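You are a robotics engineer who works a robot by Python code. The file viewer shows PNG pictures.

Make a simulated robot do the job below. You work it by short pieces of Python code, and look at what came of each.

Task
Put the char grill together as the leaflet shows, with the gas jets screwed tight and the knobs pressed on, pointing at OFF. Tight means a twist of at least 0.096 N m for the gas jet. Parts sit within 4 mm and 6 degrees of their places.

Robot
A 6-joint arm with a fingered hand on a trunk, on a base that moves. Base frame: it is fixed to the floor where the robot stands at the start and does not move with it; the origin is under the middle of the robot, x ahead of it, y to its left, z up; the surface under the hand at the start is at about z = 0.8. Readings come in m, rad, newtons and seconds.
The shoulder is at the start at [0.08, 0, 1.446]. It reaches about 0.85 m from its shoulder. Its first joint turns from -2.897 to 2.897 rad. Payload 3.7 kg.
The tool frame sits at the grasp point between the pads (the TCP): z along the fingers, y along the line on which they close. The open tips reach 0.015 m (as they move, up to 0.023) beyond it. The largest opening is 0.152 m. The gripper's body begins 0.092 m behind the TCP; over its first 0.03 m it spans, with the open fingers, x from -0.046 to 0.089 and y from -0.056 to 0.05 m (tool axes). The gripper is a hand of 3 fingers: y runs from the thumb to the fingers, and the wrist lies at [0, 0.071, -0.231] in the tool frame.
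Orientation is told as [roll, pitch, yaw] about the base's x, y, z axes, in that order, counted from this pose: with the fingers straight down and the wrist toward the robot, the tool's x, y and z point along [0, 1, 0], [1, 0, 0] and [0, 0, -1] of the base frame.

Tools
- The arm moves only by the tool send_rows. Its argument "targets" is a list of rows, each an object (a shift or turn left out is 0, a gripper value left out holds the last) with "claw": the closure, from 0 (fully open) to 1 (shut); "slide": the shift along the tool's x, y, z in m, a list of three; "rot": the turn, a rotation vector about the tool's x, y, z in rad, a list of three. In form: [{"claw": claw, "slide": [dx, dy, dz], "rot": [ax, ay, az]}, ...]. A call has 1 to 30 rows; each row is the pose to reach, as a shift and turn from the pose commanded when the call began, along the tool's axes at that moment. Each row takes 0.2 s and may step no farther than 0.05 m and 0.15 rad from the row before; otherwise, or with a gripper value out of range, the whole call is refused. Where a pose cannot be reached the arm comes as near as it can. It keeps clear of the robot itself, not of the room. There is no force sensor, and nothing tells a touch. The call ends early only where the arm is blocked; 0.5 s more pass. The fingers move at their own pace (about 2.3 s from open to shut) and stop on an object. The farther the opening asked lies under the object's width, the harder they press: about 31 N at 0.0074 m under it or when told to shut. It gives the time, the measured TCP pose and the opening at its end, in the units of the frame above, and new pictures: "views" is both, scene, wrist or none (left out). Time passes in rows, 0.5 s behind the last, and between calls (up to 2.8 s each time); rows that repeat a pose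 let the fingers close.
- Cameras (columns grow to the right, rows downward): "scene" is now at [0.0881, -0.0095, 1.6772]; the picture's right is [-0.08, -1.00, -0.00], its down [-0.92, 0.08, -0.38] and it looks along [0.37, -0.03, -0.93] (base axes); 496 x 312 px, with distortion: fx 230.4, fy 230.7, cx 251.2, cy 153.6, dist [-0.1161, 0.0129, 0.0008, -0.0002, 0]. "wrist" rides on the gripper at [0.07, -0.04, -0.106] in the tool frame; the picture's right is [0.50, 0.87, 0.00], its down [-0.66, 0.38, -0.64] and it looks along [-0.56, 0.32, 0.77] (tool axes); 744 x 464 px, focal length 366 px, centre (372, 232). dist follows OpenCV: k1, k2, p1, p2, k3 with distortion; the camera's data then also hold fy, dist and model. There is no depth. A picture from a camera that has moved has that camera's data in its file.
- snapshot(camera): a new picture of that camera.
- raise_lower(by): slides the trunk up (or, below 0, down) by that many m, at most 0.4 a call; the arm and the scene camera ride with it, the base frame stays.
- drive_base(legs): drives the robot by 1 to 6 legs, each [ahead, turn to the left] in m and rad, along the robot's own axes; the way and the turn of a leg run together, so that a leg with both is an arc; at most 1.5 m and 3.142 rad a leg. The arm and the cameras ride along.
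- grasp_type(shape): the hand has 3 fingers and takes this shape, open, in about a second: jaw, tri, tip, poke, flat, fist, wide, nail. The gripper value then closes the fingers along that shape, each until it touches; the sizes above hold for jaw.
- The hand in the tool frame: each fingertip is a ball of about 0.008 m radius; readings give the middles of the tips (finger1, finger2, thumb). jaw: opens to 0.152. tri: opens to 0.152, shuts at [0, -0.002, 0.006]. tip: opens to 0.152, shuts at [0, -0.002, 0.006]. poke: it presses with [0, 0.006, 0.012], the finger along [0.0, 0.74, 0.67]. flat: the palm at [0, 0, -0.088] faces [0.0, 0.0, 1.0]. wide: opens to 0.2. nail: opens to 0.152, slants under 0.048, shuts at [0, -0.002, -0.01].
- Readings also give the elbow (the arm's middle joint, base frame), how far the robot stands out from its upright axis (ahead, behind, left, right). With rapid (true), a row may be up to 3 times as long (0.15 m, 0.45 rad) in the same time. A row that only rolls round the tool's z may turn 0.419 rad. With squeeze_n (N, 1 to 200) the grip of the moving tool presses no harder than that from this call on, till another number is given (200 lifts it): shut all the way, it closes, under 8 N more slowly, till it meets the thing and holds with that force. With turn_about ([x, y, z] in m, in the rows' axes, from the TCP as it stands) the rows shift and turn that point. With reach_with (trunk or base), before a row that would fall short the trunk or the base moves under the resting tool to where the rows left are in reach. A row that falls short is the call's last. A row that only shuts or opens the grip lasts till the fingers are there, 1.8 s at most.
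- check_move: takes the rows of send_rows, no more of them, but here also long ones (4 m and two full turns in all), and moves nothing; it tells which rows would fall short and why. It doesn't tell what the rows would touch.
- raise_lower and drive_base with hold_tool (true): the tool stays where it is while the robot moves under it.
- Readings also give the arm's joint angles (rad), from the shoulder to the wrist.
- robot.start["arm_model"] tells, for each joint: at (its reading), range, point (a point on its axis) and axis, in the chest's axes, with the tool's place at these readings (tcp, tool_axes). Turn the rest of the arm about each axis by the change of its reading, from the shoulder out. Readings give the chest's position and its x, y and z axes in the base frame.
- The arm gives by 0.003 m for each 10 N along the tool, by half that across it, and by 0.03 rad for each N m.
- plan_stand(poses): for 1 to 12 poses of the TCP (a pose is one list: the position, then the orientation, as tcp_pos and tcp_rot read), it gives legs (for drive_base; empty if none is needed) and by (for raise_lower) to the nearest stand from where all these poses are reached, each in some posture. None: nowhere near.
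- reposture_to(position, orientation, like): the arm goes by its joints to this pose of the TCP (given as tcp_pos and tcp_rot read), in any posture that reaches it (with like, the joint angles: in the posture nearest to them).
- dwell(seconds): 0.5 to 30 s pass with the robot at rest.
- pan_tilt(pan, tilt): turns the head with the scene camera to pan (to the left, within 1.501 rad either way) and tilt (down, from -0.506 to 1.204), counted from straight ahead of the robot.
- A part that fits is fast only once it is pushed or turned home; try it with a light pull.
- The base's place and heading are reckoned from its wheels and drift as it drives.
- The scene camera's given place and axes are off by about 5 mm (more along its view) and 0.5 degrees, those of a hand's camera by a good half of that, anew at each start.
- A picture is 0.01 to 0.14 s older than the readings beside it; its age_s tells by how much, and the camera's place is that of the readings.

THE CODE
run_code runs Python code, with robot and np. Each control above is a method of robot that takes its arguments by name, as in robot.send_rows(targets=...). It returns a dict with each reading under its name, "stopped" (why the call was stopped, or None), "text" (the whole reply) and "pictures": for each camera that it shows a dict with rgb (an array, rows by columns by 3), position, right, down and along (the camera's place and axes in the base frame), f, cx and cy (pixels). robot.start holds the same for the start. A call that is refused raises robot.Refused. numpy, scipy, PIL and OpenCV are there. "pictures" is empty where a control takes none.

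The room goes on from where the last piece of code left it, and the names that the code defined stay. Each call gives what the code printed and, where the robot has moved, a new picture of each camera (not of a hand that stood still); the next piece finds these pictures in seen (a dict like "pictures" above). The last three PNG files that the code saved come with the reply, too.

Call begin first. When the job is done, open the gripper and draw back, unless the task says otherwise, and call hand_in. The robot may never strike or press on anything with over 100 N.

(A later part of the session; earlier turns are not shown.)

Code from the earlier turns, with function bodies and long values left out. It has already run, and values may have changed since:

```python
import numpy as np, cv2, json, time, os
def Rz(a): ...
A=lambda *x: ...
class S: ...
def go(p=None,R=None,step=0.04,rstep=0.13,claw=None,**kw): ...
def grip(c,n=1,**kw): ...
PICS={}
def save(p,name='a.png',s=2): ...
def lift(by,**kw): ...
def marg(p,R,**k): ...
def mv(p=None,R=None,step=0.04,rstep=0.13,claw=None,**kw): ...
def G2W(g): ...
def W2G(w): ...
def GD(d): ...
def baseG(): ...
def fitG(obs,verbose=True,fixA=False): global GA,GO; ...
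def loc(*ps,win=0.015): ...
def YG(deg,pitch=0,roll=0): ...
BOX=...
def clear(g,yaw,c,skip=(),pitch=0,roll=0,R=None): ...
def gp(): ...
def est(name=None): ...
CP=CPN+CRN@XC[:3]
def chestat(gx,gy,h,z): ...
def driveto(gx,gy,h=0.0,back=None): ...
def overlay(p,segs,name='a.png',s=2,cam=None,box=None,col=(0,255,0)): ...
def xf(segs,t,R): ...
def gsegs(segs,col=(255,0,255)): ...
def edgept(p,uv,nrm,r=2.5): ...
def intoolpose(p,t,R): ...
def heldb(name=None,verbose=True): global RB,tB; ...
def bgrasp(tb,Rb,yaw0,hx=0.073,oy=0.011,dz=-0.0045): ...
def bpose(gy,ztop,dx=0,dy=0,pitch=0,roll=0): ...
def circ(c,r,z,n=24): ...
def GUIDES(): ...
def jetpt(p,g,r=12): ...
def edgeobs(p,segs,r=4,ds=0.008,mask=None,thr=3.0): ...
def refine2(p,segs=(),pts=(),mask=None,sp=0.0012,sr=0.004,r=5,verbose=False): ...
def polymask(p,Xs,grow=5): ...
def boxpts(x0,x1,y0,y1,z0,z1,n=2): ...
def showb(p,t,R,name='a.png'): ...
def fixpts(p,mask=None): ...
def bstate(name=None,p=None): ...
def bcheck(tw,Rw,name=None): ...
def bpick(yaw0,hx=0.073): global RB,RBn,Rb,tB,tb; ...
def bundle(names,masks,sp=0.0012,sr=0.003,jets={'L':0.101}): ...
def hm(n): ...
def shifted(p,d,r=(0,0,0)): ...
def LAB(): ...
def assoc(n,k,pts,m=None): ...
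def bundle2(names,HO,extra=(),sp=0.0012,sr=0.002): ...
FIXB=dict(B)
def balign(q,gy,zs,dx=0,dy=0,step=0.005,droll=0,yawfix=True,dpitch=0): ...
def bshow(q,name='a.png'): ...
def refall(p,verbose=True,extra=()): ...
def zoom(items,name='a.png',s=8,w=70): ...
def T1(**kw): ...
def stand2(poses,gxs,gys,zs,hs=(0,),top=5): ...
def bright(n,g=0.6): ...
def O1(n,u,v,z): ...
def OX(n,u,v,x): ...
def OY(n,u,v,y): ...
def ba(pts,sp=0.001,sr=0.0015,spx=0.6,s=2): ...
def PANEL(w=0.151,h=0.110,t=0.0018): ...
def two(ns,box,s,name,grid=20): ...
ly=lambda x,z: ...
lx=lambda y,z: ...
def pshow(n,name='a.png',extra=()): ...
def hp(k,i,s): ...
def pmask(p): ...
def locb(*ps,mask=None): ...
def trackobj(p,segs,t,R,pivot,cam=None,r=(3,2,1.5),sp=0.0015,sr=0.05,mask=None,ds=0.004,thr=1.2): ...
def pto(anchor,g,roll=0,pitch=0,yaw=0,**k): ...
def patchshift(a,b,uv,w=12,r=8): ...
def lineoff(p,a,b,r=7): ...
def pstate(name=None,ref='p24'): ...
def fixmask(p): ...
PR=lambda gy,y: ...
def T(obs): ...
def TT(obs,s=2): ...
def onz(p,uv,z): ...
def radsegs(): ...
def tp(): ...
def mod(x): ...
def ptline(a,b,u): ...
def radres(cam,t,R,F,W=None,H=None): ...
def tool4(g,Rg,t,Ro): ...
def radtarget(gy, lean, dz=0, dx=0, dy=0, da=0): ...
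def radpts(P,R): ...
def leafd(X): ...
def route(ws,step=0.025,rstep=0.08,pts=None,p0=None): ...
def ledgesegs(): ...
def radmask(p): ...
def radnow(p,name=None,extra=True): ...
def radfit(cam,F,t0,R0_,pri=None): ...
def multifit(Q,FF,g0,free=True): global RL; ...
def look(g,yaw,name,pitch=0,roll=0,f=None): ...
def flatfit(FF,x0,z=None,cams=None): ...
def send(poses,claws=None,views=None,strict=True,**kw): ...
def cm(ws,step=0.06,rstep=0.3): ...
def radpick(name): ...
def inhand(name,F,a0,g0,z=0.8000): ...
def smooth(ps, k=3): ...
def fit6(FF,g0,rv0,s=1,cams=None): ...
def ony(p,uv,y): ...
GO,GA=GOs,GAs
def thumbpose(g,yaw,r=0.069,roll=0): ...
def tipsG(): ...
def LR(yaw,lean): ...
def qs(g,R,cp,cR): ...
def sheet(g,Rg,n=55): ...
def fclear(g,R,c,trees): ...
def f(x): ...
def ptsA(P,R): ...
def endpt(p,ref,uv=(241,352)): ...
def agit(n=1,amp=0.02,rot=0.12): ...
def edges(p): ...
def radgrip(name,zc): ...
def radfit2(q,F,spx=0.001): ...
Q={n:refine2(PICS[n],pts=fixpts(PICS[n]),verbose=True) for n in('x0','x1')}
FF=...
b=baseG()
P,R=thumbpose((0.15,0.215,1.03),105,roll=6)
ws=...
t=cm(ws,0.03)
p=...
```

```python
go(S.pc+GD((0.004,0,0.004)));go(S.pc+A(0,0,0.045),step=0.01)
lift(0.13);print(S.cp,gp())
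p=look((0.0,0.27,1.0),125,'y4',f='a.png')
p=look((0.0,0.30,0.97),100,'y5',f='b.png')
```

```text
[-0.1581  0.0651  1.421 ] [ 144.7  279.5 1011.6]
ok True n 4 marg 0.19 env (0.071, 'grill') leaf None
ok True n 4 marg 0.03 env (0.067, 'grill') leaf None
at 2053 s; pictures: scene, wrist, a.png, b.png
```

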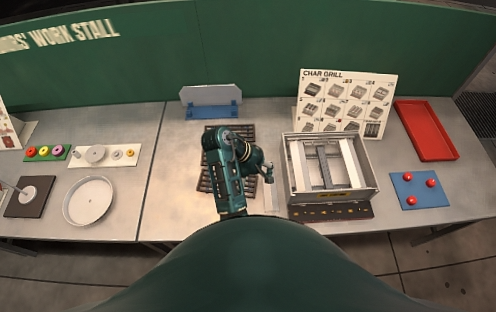

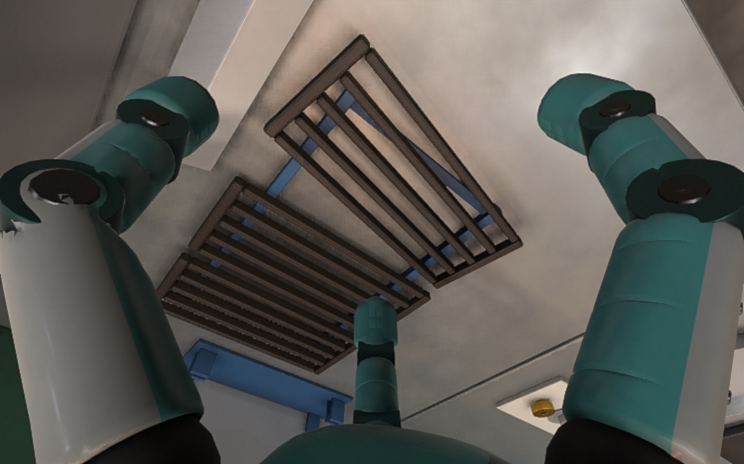

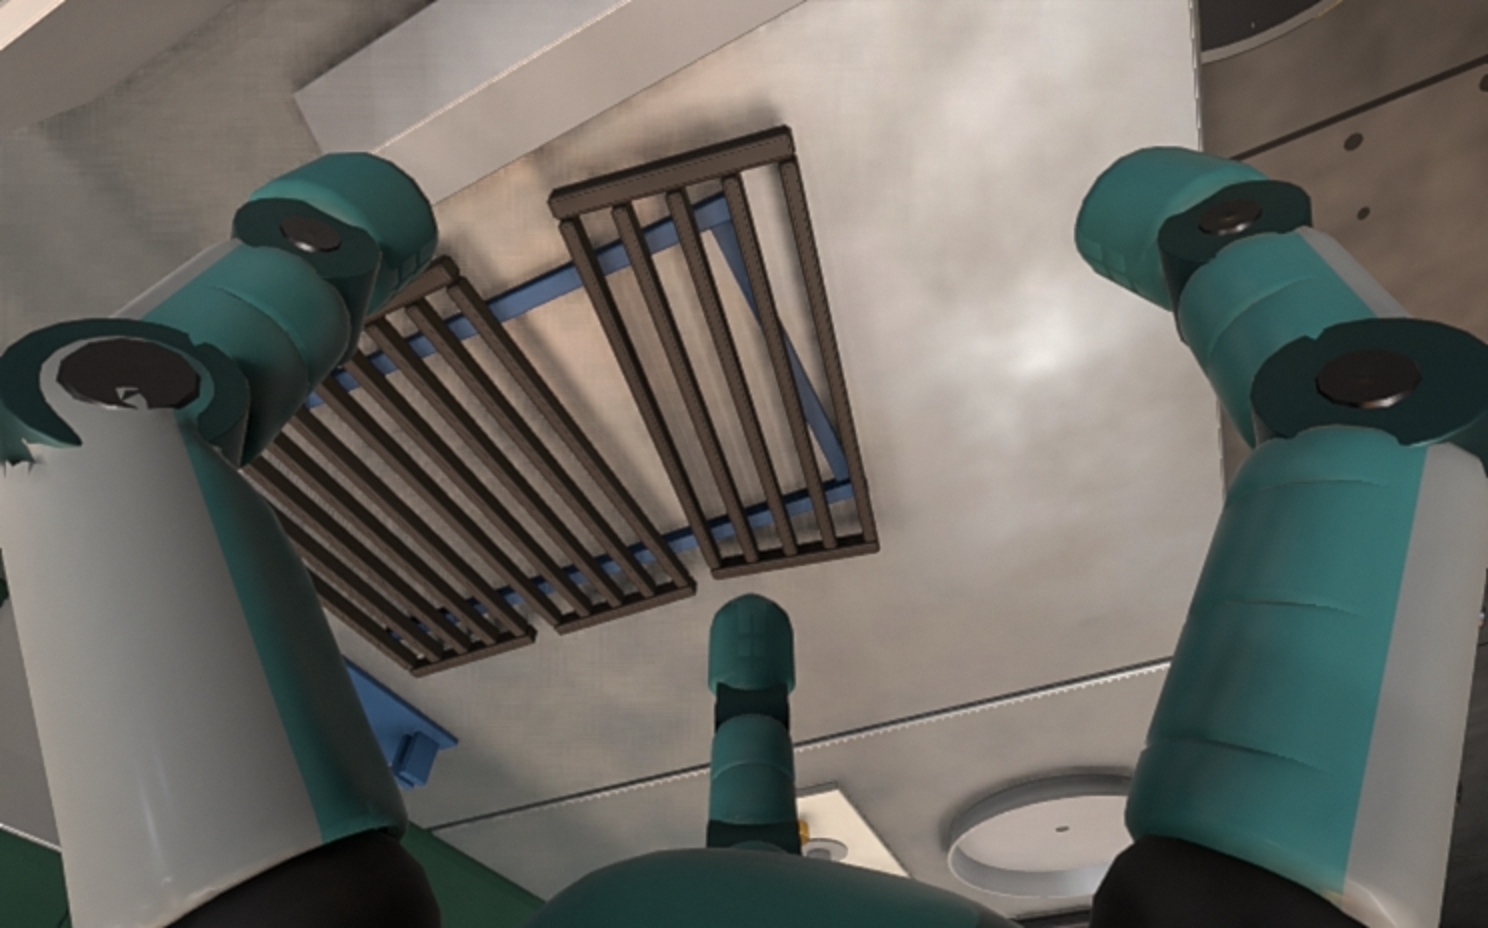

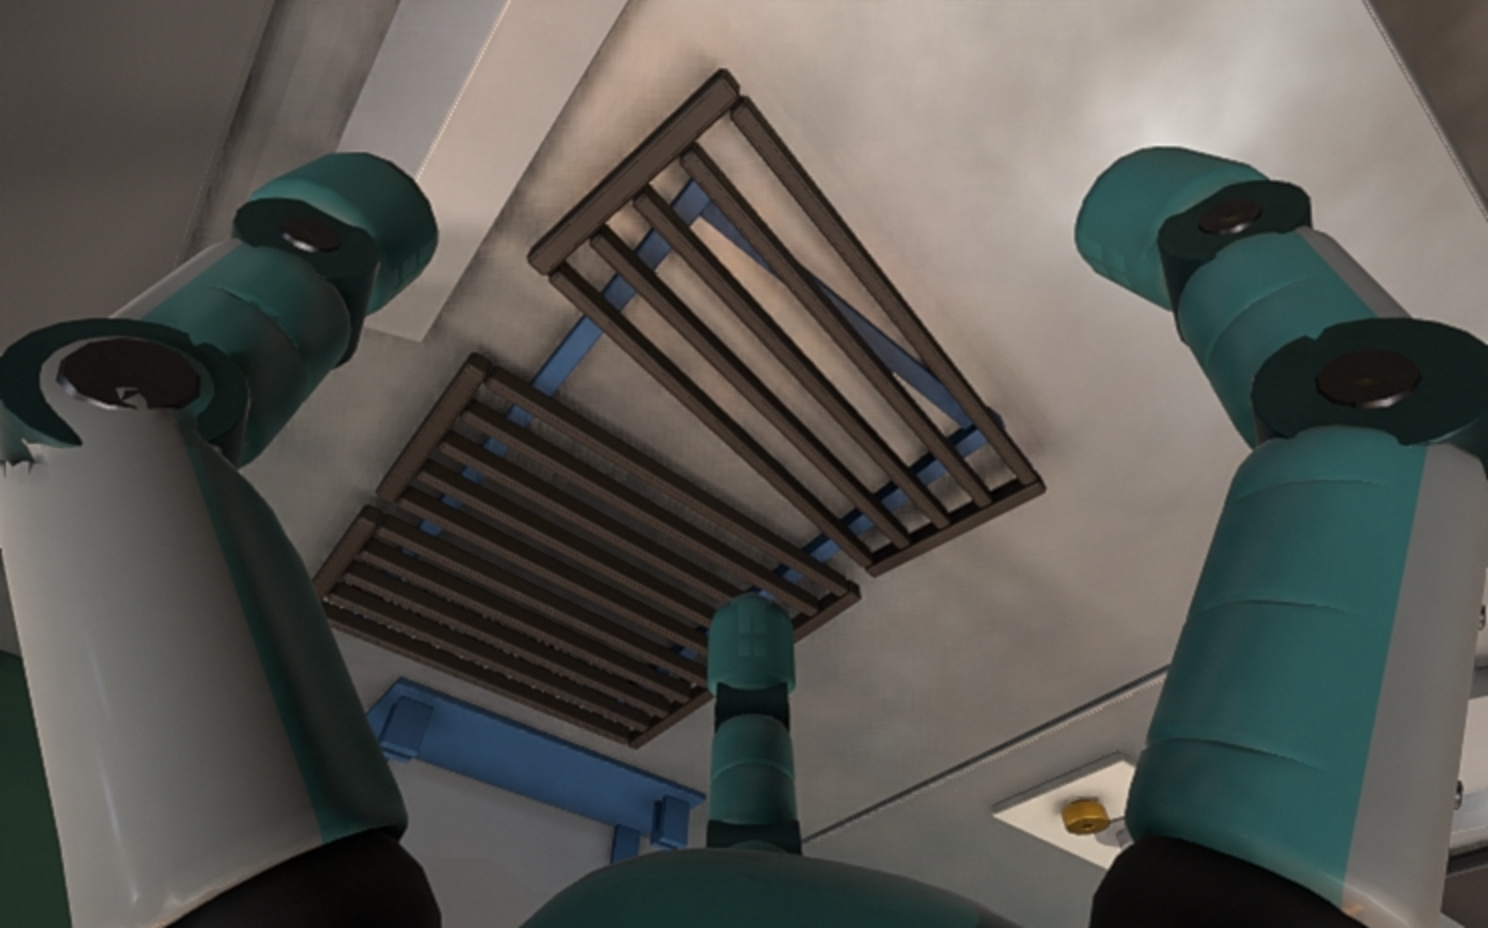

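```python
x1=flatfit({'y4':[('m',1,(294,94)),('m',0,(436,0)),('r',0,(628,0)),('l',0,(806,0))],'y5':[('l',1,(420,340)),('l',0,(630,0)),('r',0,(508,0)),('m',0,(400,0))]},(0.043,0.215,0))
print('rear ridge',A(x1[0],x1[1])+0.108*A(np.cos(x1[2]),np.sin(x1[2])))
mv(*thumbpose((0.10,0.215,0.96),105,roll=13))
lift(-0.075);print(S.cp,tipsG())
ws=[thumbpose((0.168,0.213,0.865),105,roll=13),thumbpose((0.168,0.213,0.822),105,roll=13),thumbpose((0.045,0.222,0.822),105,roll=13)]
t=cm(ws,0.03);print(t[:200]);print([clear(W2G(a),0,0.2,R=b) for a,b in ws],W2G(ws[1][0]+ws[1][1]@CP))
```

```text
centre [ 40.9 215.5 800.9] ang 0.31 res [-0.2 -0.5 -0.7 -0.1 -0.4 -0.1  0.1  0.9  0.2 -0.4 -0. ]
rear ridge [0.1489 0.2161]
[-0.1581  0.065   1.3486] [[16.0, 297.2, 904.1], [132.9, 328.0, 911.2], [101.1, 215.3, 884.9]]
every row is in reach
fingertips at the last pose, as now bent (base frame): [[0.234, 0.168, 0.842], [0.34, 0.227, 0.849], [0.338, 0.109, 0.823]]
[(np.float64(31.3), 'wallL'), (np.float64(21.0), 'wallL'), (np.float64(30.0), 'wallL')] [0.0938 0.1952 0.9355]
at 2055 s; pictures: scene, wrist
```

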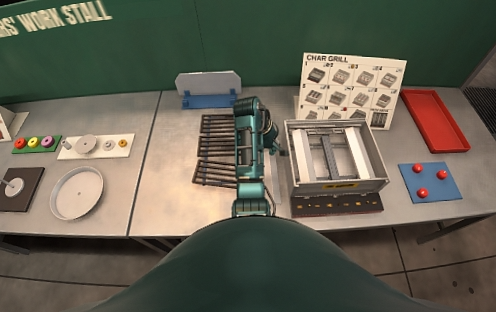

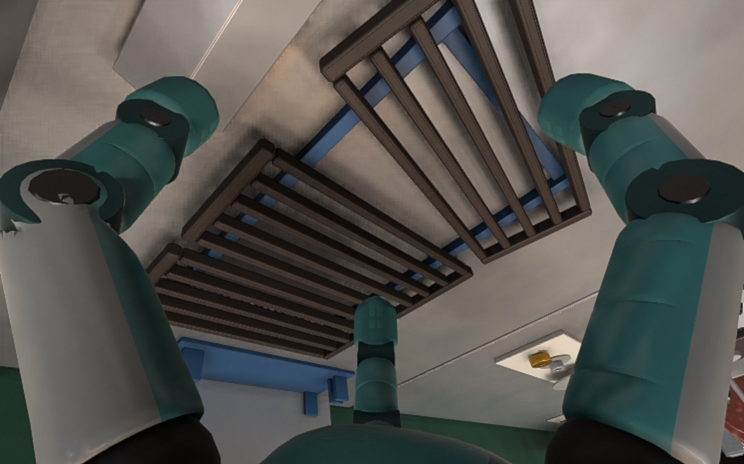

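```python
import inspect
print(tp(), tipsG(), baseG(), S.keys() if hasattr(S,'keys') else None)
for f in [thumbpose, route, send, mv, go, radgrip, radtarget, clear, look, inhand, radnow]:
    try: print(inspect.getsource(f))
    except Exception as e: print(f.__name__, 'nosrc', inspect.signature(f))
print(ws)
```

```text
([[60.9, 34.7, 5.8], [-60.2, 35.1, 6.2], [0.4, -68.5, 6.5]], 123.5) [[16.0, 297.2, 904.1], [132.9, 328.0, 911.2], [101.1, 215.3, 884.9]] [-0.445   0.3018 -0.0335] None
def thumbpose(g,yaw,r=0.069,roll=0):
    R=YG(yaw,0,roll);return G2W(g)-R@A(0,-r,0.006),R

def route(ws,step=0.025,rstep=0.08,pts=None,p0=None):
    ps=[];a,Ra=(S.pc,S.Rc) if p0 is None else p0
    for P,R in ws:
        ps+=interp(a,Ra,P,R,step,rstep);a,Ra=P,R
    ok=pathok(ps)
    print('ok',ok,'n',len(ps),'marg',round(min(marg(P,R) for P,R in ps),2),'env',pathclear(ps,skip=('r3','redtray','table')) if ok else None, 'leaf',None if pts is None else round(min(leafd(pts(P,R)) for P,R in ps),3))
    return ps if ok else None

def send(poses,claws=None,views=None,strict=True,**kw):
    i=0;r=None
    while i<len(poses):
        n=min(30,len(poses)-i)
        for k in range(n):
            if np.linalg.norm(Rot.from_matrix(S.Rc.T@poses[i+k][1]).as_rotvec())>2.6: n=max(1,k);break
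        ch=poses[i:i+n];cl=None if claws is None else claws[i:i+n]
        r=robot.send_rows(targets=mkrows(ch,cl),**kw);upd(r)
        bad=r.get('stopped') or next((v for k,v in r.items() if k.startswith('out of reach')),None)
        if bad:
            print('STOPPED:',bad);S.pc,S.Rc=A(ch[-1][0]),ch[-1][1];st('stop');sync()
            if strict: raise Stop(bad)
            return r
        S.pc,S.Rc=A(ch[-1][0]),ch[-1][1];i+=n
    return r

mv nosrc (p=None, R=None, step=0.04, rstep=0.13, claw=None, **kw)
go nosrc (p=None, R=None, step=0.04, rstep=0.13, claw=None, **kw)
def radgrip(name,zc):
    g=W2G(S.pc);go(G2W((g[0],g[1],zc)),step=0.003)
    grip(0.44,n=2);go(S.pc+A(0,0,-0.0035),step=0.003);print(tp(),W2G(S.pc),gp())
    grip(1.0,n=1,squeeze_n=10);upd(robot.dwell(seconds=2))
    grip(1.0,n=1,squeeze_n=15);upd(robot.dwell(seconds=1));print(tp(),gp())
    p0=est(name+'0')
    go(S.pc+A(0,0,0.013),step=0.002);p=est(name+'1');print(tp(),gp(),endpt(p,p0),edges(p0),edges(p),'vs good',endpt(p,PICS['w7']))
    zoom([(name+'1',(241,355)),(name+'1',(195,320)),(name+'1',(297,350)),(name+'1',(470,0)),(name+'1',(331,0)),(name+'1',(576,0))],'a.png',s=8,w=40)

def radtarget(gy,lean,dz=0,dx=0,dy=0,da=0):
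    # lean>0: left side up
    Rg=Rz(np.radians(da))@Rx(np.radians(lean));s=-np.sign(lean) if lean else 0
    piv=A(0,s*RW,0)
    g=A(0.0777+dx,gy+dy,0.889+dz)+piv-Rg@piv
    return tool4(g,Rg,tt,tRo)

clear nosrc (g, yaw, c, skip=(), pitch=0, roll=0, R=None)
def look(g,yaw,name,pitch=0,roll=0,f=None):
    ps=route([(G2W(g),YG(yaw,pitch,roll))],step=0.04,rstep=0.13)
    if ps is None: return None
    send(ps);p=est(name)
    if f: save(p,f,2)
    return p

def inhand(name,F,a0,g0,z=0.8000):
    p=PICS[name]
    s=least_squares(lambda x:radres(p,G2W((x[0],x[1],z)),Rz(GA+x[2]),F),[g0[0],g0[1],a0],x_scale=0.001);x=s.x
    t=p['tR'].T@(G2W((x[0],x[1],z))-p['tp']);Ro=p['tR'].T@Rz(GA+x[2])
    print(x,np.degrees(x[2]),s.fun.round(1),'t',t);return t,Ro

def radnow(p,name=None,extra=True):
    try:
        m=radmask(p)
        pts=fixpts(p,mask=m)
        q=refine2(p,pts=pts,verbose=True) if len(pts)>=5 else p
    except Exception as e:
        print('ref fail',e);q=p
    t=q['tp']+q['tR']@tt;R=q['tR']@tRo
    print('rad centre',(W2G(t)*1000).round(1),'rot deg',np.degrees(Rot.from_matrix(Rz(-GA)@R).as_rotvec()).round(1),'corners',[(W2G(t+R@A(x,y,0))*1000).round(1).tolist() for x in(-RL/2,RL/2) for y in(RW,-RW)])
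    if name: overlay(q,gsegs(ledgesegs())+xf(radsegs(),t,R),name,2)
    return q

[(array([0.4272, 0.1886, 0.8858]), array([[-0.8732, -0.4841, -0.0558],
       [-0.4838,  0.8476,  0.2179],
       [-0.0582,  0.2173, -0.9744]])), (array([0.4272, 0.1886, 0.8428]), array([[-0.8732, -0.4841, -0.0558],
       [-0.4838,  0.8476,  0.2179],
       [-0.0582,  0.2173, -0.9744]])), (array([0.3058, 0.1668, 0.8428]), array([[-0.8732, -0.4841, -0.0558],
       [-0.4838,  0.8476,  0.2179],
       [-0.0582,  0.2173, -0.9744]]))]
at 2055 s; pictures: none, as the robot has not moved
```

```python
p=est('z0'); save(p,'a.png',2)
r=robot.snapshot(camera='scene'); 
ps_=r['pictures']['scene']; save(ps_,'b.png',3)
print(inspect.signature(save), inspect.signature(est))
```

```text
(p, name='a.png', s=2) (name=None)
at 2055 s; pictures: a.png, b.png
```

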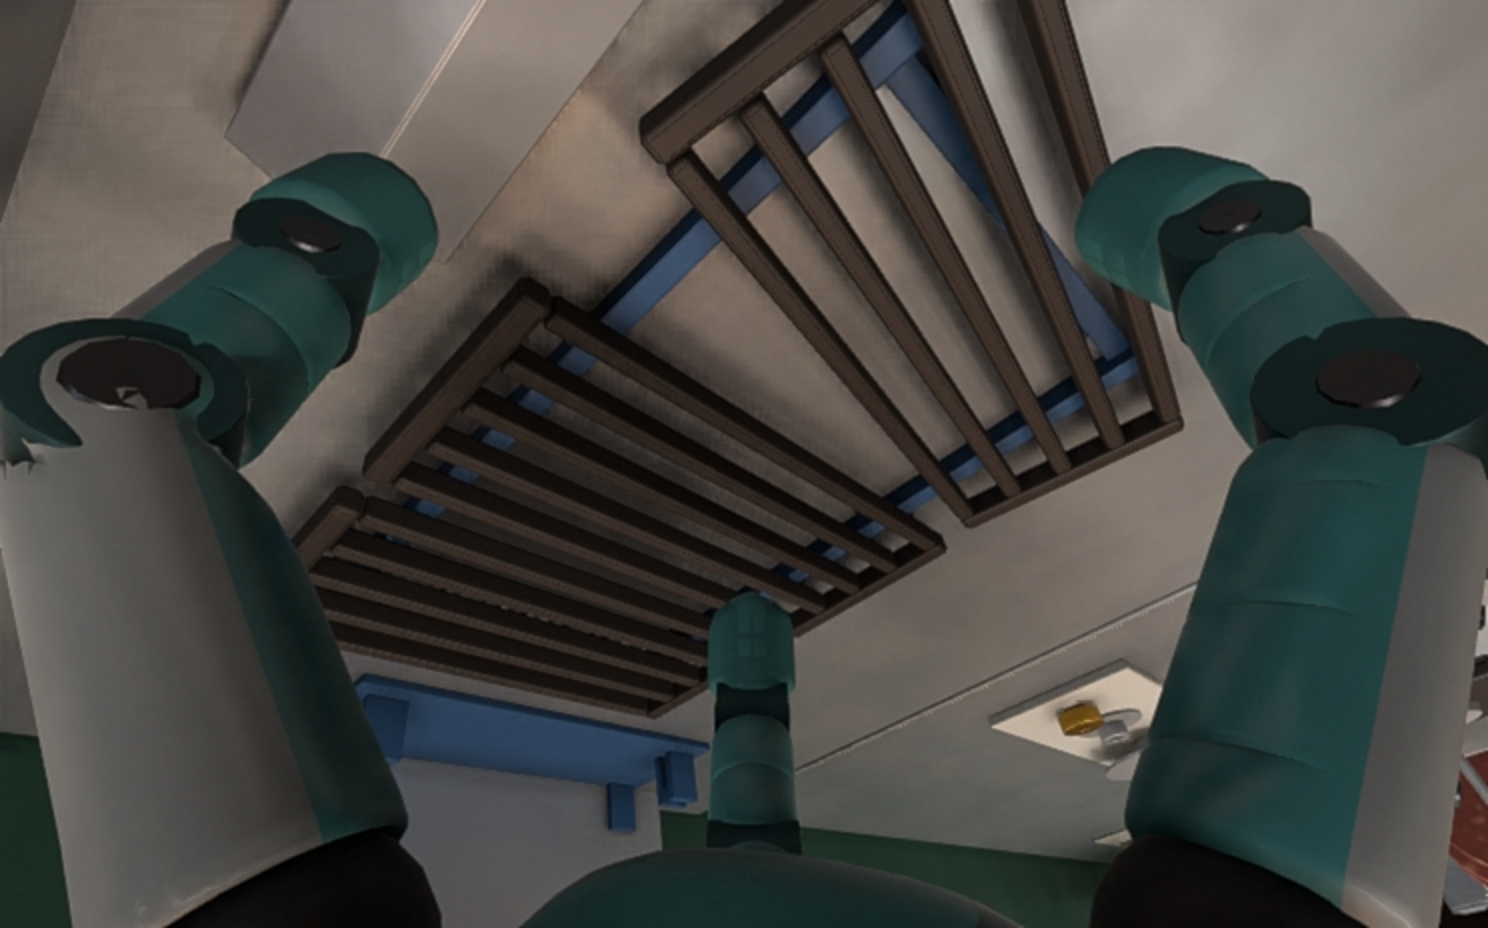

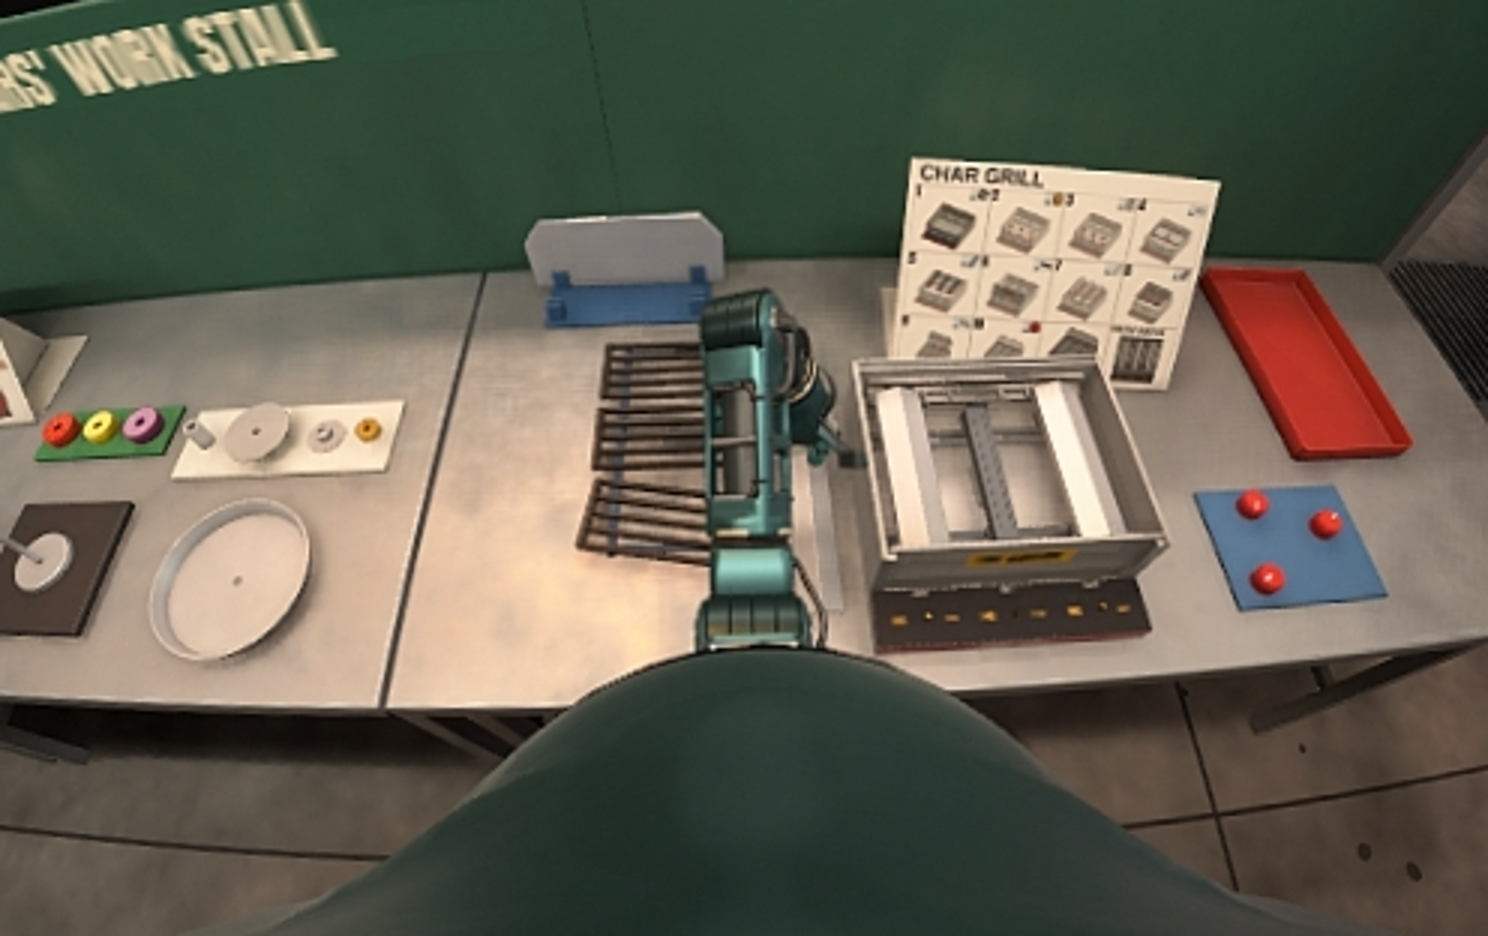

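```python
for w_ in ws: print(clear(W2G(w_[0]),105,0.2,R=w_[1]))
ps=route(ws[:1],step=0.025); send(ps)
p=est('z1'); print(tipsG())
overlay(p,xf(radsegs(),G2W((0.041,0.2155,0.8)),Rz(GA)),'a.png',2)
```

```text
(np.float64(31.3), 'wallL')
(np.float64(21.0), 'wallL')
(np.float64(30.0), 'wallL')
ok True n 3 marg 0.25 env (0.028, 'left') leaf None
[[81.0, 297.0, 883.0], [198.0, 327.6, 889.7], [165.8, 215.0, 863.3]]
at 2056 s; pictures: scene, wrist, a.png
```

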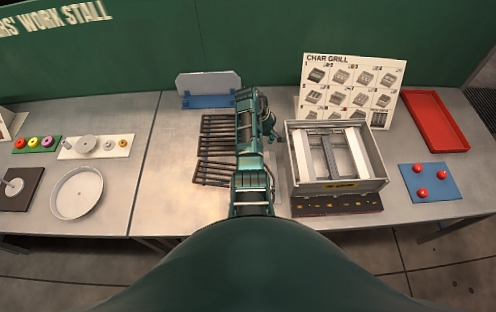

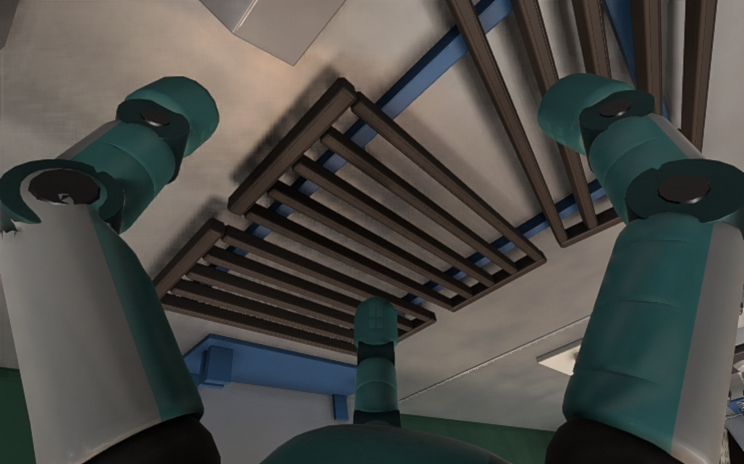

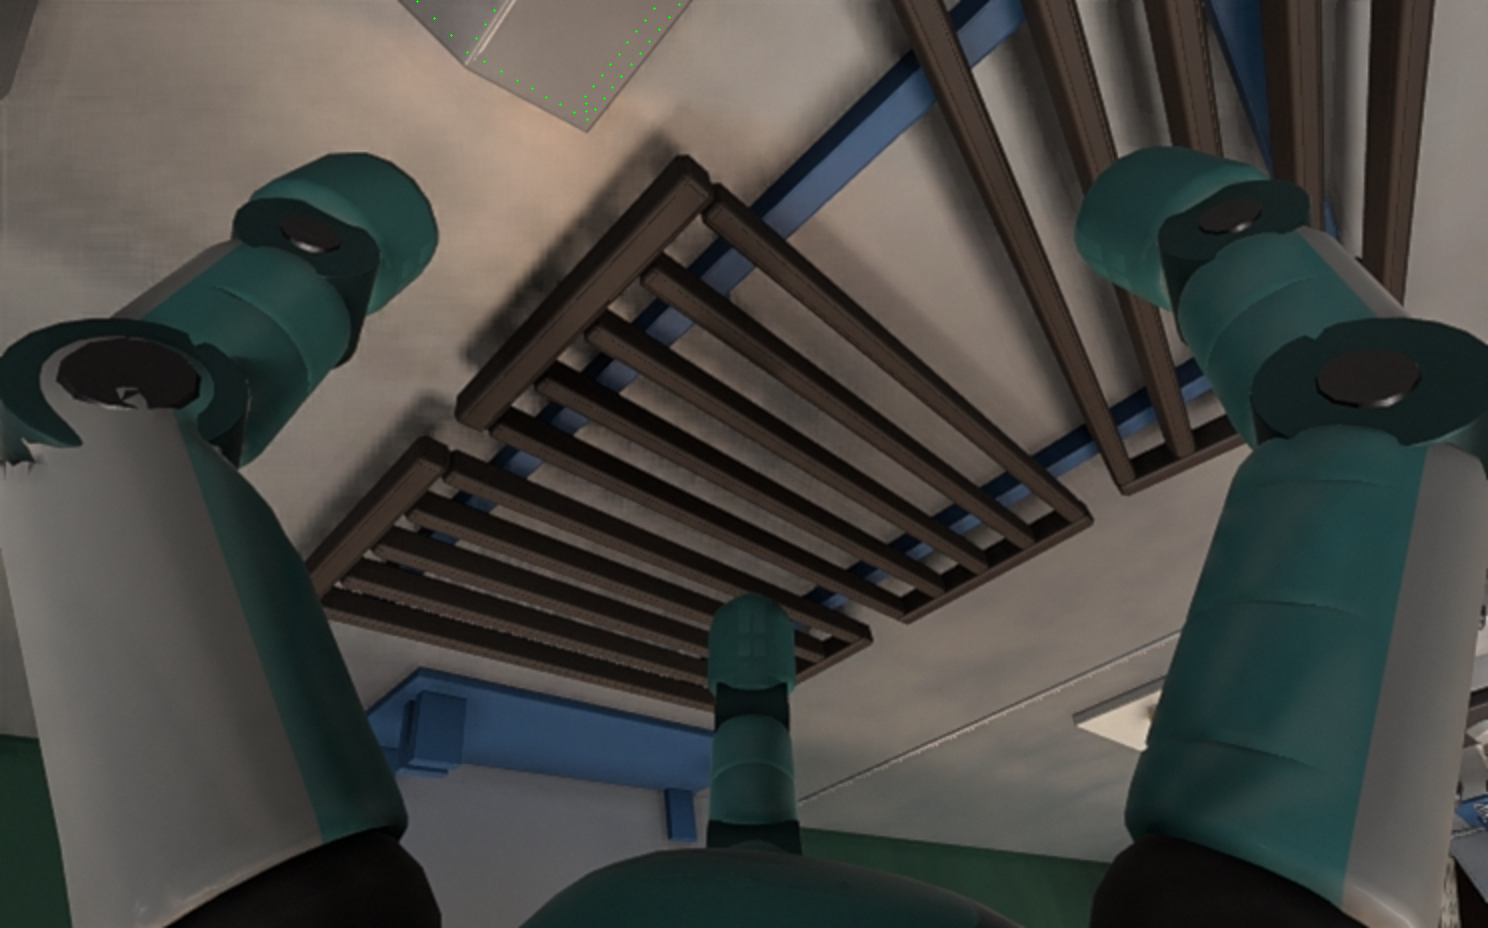

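```python
w2=[thumbpose((0.172,0.213,0.865),105,roll=12),thumbpose((0.172,0.213,0.823),105,roll=12)]
send(route(w2,step=0.012)); print(tipsG())
send(route([thumbpose((0.105,0.216,0.823),105,roll=12)],step=0.006)); print(tipsG())
p=est('z2')
overlay(p,xf(radsegs(),G2W((-0.013,0.217,0.8)),Rz(GA)),'a.png',2)
```

```text
ok True n 5 marg 0.42 env (-0.014, 'left') leaf None
[[84.5, 297.3, 841.1], [201.4, 327.9, 847.2], [169.3, 215.0, 822.6]]
ok True n 12 marg 0.39 env (-0.014, 'left') leaf None
[[18.0, 299.0, 841.8], [135.0, 329.8, 848.1], [103.7, 216.0, 822.6]]
at 2061 s; pictures: scene, wrist, a.png
```

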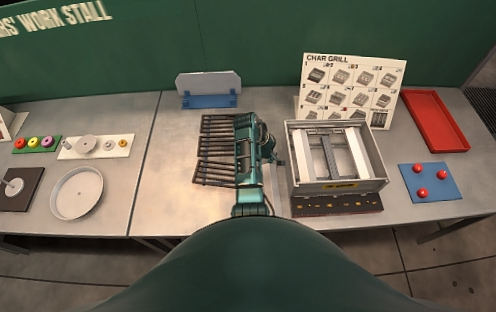

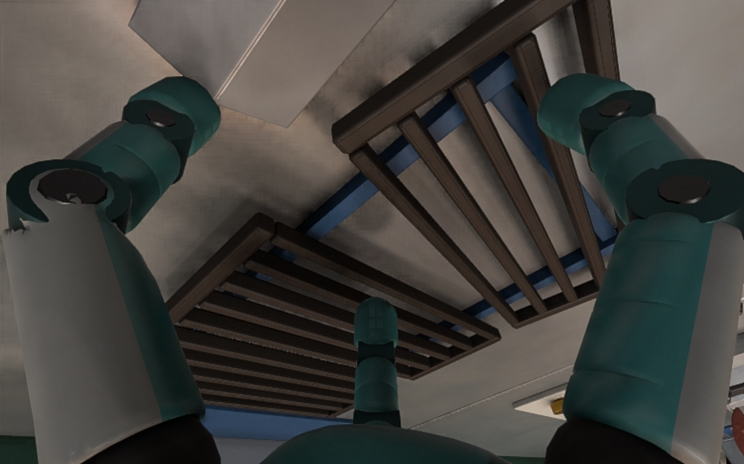

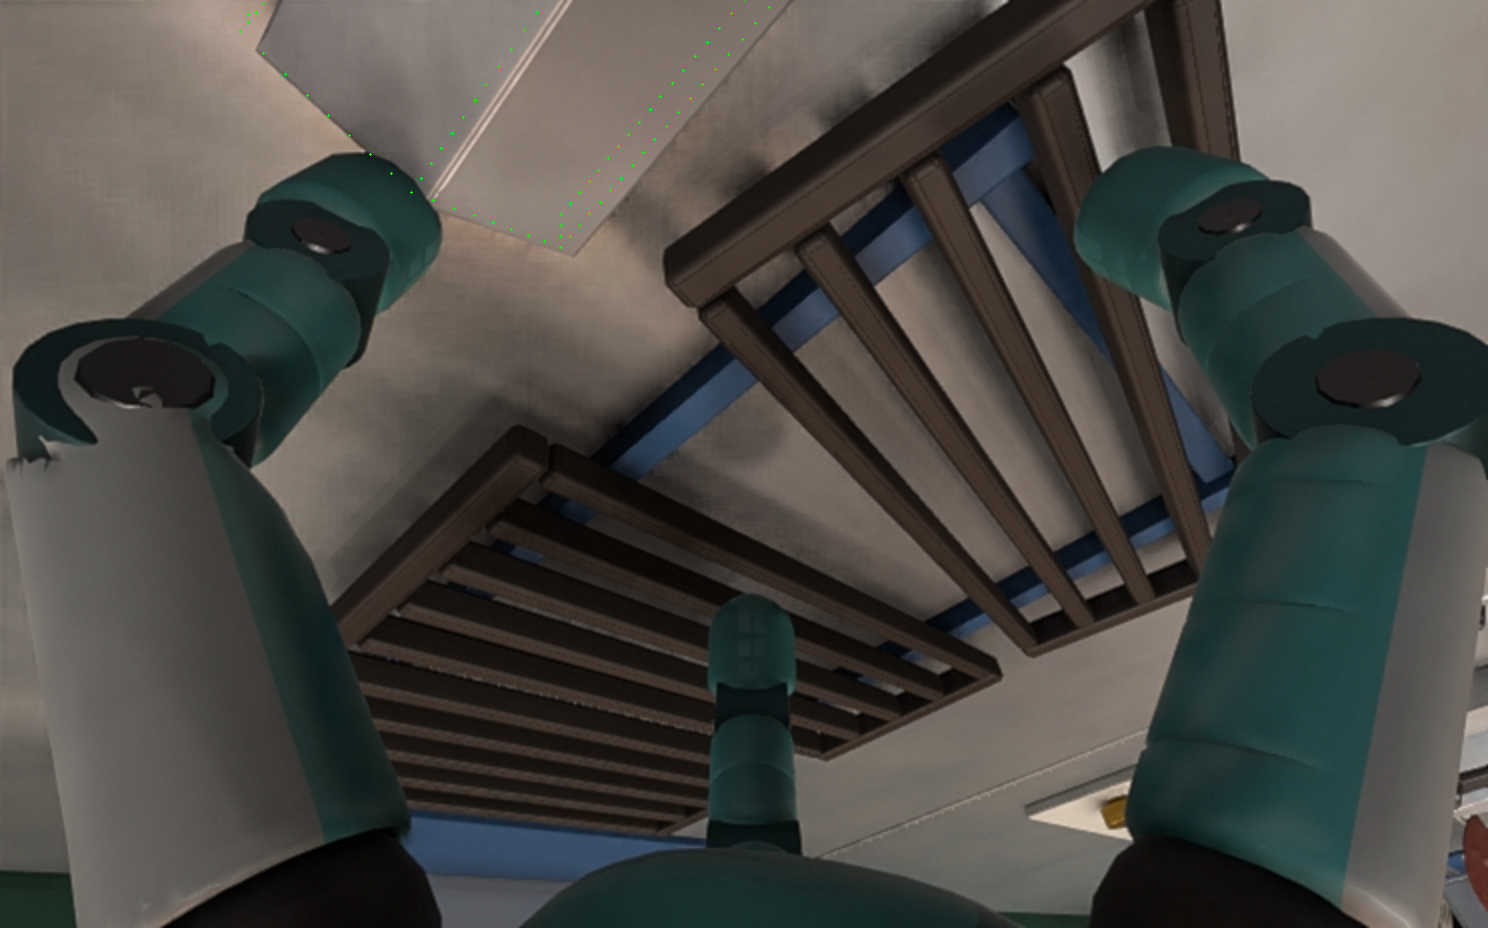

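```python
send(route([thumbpose((0.045,0.221,0.823),105,roll=12)],step=0.006)); print(tipsG())
p=est('z3')
send(route([thumbpose((0.056,0.221,0.824),105,roll=12),thumbpose((0.056,0.225,0.875),105,roll=12)],step=0.012)); print(tipsG())
p=est('z4')
overlay(p,xf(radsegs(),G2W((-0.073,0.222,0.8)),Rz(GA)),'a.png',2)
```

```text
ok True n 11 marg 0.29 env (-0.014, 'left') leaf None
[[-41.1, 302.5, 842.3], [75.9, 333.3, 848.4], [44.4, 220.3, 824.0]]
ok True n 6 marg 0.14 env (-0.013, 'left') leaf None
[[-29.1, 307.7, 893.7], [87.8, 338.5, 899.8], [56.4, 225.5, 875.4]]
at 2065 s; pictures: scene, wrist, a.png
```

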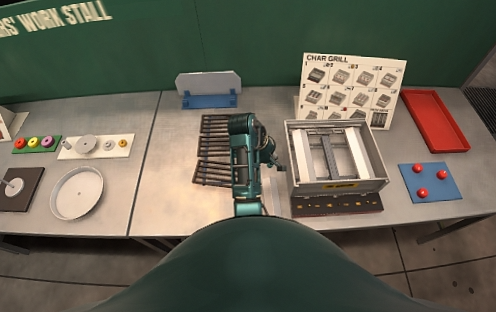

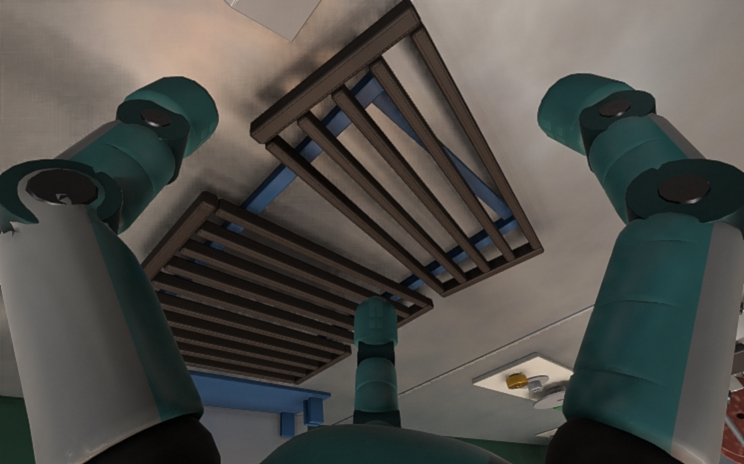

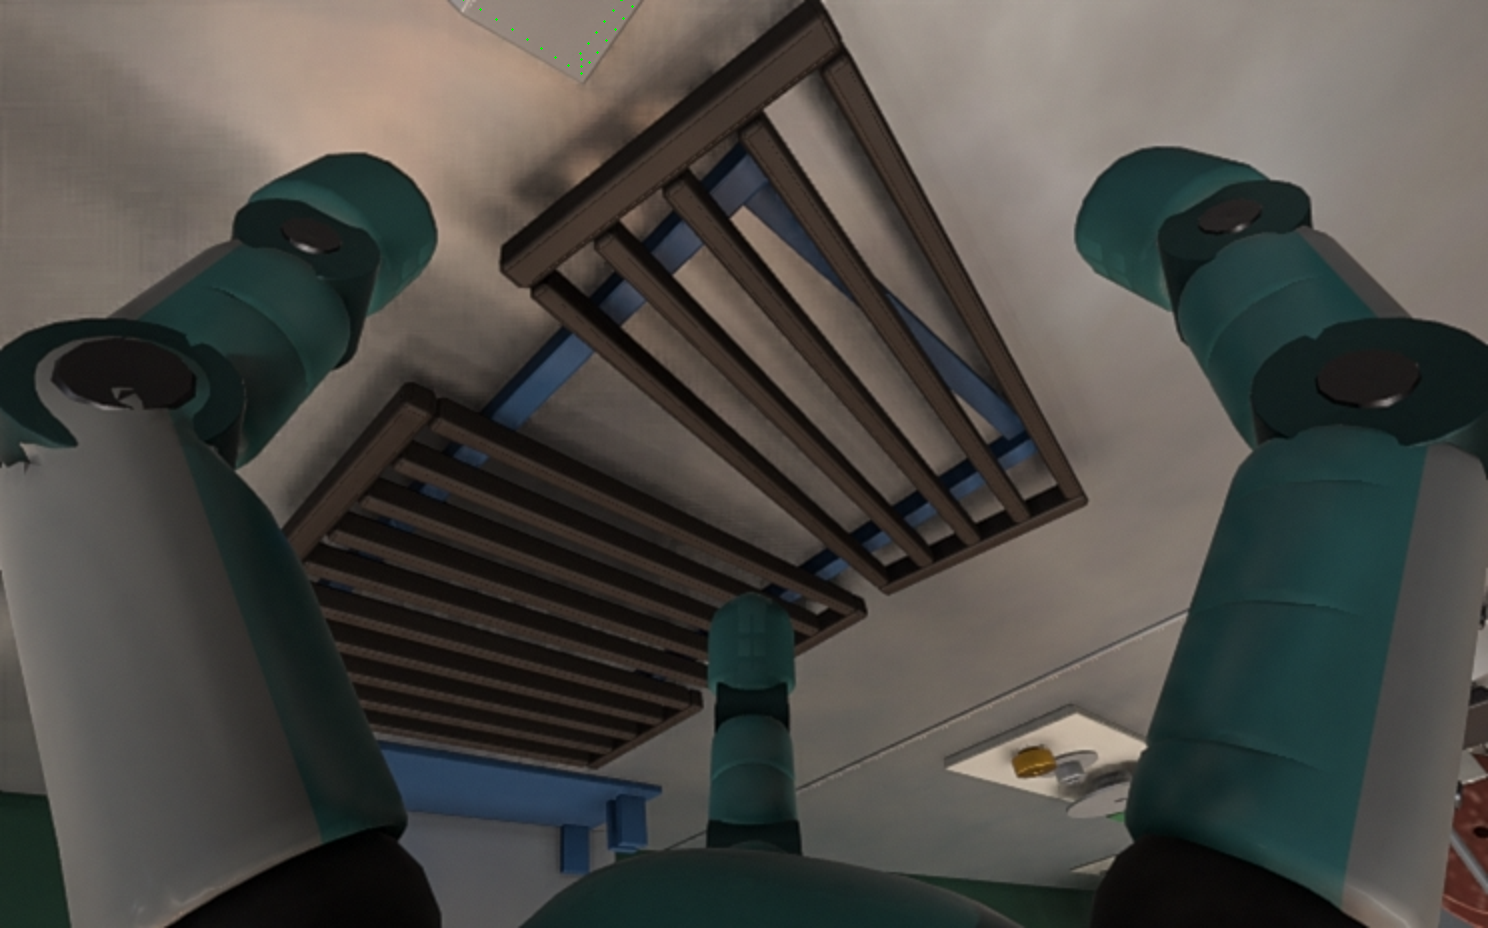

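```python
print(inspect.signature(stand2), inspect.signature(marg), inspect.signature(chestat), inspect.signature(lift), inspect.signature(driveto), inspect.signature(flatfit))
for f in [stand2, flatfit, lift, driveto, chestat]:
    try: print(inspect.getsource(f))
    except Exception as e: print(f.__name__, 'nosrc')
print(cm([(G2W((0.05,0.29,1.0)),YG(100,0,0))]))
print(S.q, S.cp)
```

```text
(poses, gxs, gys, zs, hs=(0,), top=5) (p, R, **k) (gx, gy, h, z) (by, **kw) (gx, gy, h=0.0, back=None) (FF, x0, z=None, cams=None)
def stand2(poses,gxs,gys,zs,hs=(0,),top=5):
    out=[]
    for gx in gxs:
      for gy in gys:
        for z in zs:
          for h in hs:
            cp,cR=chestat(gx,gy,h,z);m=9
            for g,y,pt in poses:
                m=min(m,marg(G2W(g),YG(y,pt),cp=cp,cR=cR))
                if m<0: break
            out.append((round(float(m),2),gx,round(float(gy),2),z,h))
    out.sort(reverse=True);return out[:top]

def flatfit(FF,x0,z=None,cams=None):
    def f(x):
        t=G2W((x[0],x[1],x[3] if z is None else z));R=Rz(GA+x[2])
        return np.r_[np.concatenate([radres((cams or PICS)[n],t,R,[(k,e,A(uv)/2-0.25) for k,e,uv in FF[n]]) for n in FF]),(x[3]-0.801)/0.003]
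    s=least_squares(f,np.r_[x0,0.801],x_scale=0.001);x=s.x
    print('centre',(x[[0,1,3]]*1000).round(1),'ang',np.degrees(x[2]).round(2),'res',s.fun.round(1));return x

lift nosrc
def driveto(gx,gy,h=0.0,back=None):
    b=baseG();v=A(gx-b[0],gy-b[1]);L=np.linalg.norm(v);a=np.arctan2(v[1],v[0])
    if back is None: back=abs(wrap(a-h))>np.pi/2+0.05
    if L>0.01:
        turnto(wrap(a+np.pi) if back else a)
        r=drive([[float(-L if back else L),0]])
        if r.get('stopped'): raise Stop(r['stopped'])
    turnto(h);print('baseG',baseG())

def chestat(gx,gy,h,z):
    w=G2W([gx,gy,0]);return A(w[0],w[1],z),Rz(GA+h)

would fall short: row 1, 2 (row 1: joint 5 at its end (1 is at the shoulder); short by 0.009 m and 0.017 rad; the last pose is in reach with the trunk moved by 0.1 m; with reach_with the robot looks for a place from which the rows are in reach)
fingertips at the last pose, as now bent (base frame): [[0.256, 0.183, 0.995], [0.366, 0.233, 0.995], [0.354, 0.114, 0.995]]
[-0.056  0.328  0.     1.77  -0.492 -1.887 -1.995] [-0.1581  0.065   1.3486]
at 2065 s; pictures: scene, wrist
```

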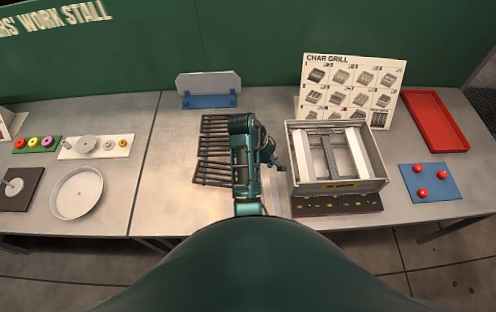

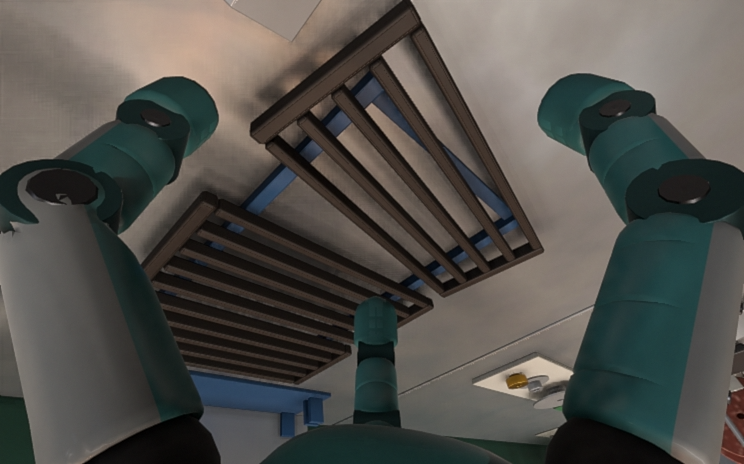

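```python
lift(0.11); print(S.cp, W2G(S.pc), gp())
b=baseG()
for z in (1.40,1.43,1.46,1.477):
  for gx in (b[0],b[0]+0.04,b[0]+0.08):
    cp,cR=chestat(gx,b[1],b[2],z)
    print(z,round(gx,3),[round(marg(G2W(g),YG(90),cp=cp,cR=cR),2) for g in [(-0.073,0.234,0.812),(-0.073,0.234,0.97),(0.075,0.23,0.97),(0.075,0.012,0.97),(0.075,0.012,0.90)]])
```

```text
[-0.1578  0.0668  1.4558] [0.0374 0.2886 1.0048] [  37.4  288.6 1004.8]
1.4 -0.445 [np.float64(0.37), np.float64(-0.07), np.float64(0.09), np.float64(0.46), np.float64(0.66)]
1.4 -0.405 [np.float64(0.37), np.float64(-0.09), np.float64(0.03), np.float64(0.4), np.float64(0.6)]
1.4 -0.365 [np.float64(0.38), np.float64(-0.09), np.float64(-0.01), np.float64(0.36), np.float64(0.56)]
1.43 -0.445 [np.float64(0.46), np.float64(0.01), np.float64(0.16), np.float64(0.54), np.float64(0.76)]
1.43 -0.405 [np.float64(0.46), np.float64(-0.0), np.float64(0.11), np.float64(0.48), np.float64(0.69)]
1.43 -0.365 [np.float64(0.47), np.float64(0.0), np.float64(0.06), np.float64(0.44), np.float64(0.65)]
1.46 -0.445 [np.float64(0.55), np.float64(0.09), np.float64(0.24), np.float64(0.63), np.float64(0.65)]
1.46 -0.405 [np.float64(0.55), np.float64(0.09), np.float64(0.18), np.float64(0.57), np.float64(0.79)]
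1.46 -0.365 [np.float64(0.55), np.float64(0.09), np.float64(0.14), np.float64(0.53), np.float64(0.75)]
1.477 -0.445 [np.float64(0.61), np.float64(0.14), np.float64(0.29), np.float64(0.68), np.float64(0.47)]
1.477 -0.405 [np.float64(0.6), np.float64(0.14), np.float64(0.23), np.float64(0.62), np.float64(0.86)]
1.477 -0.365 [np.float64(0.6), np.float64(0.14), np.float64(0.19), np.float64(0.58), np.float64(0.8)]
at 2067 s; pictures: scene, wrist
```

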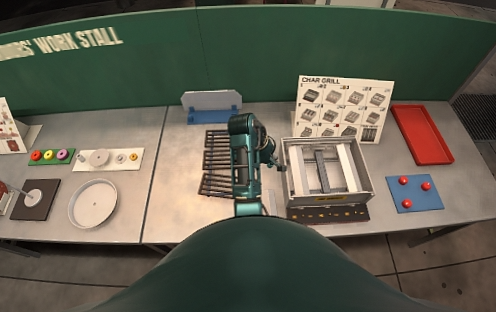

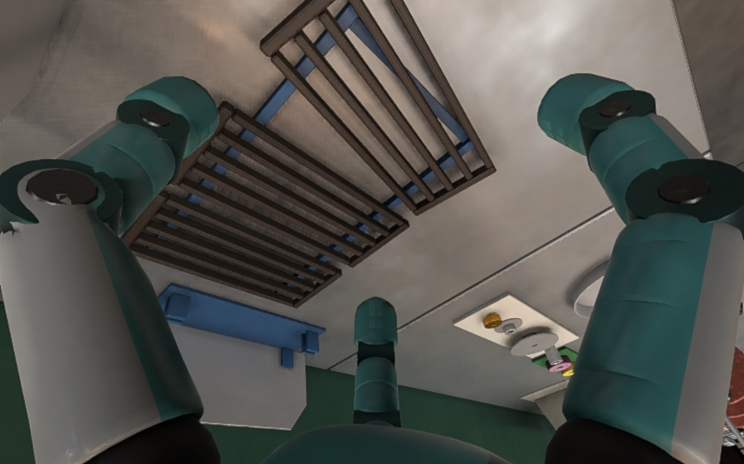

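```python
grip(0.44,n=2)
wsx=[(G2W((0.06,0.2,1.0)),YG(92)),(G2W((0.075,0.012,0.99)),YG(90))]
print(cm(wsx))
send(route(wsx,step=0.04,rstep=0.12))
p=est('z5'); 
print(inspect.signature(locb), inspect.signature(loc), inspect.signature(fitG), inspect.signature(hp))
overlay(p,gsegs(ledgesegs())+xf(radsegs(),G2W((0.0766,0.1029,0.890)),Rz(GA))+xf(radsegs(),G2W((0.0791,-0.1027,0.890)),Rz(GA)),'a.png',2)
```

```text
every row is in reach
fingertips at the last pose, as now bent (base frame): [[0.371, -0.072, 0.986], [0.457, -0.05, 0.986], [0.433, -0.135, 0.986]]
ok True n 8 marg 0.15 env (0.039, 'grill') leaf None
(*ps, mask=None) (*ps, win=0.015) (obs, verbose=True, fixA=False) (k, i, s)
at 2071 s; pictures: scene, wrist, a.png
```

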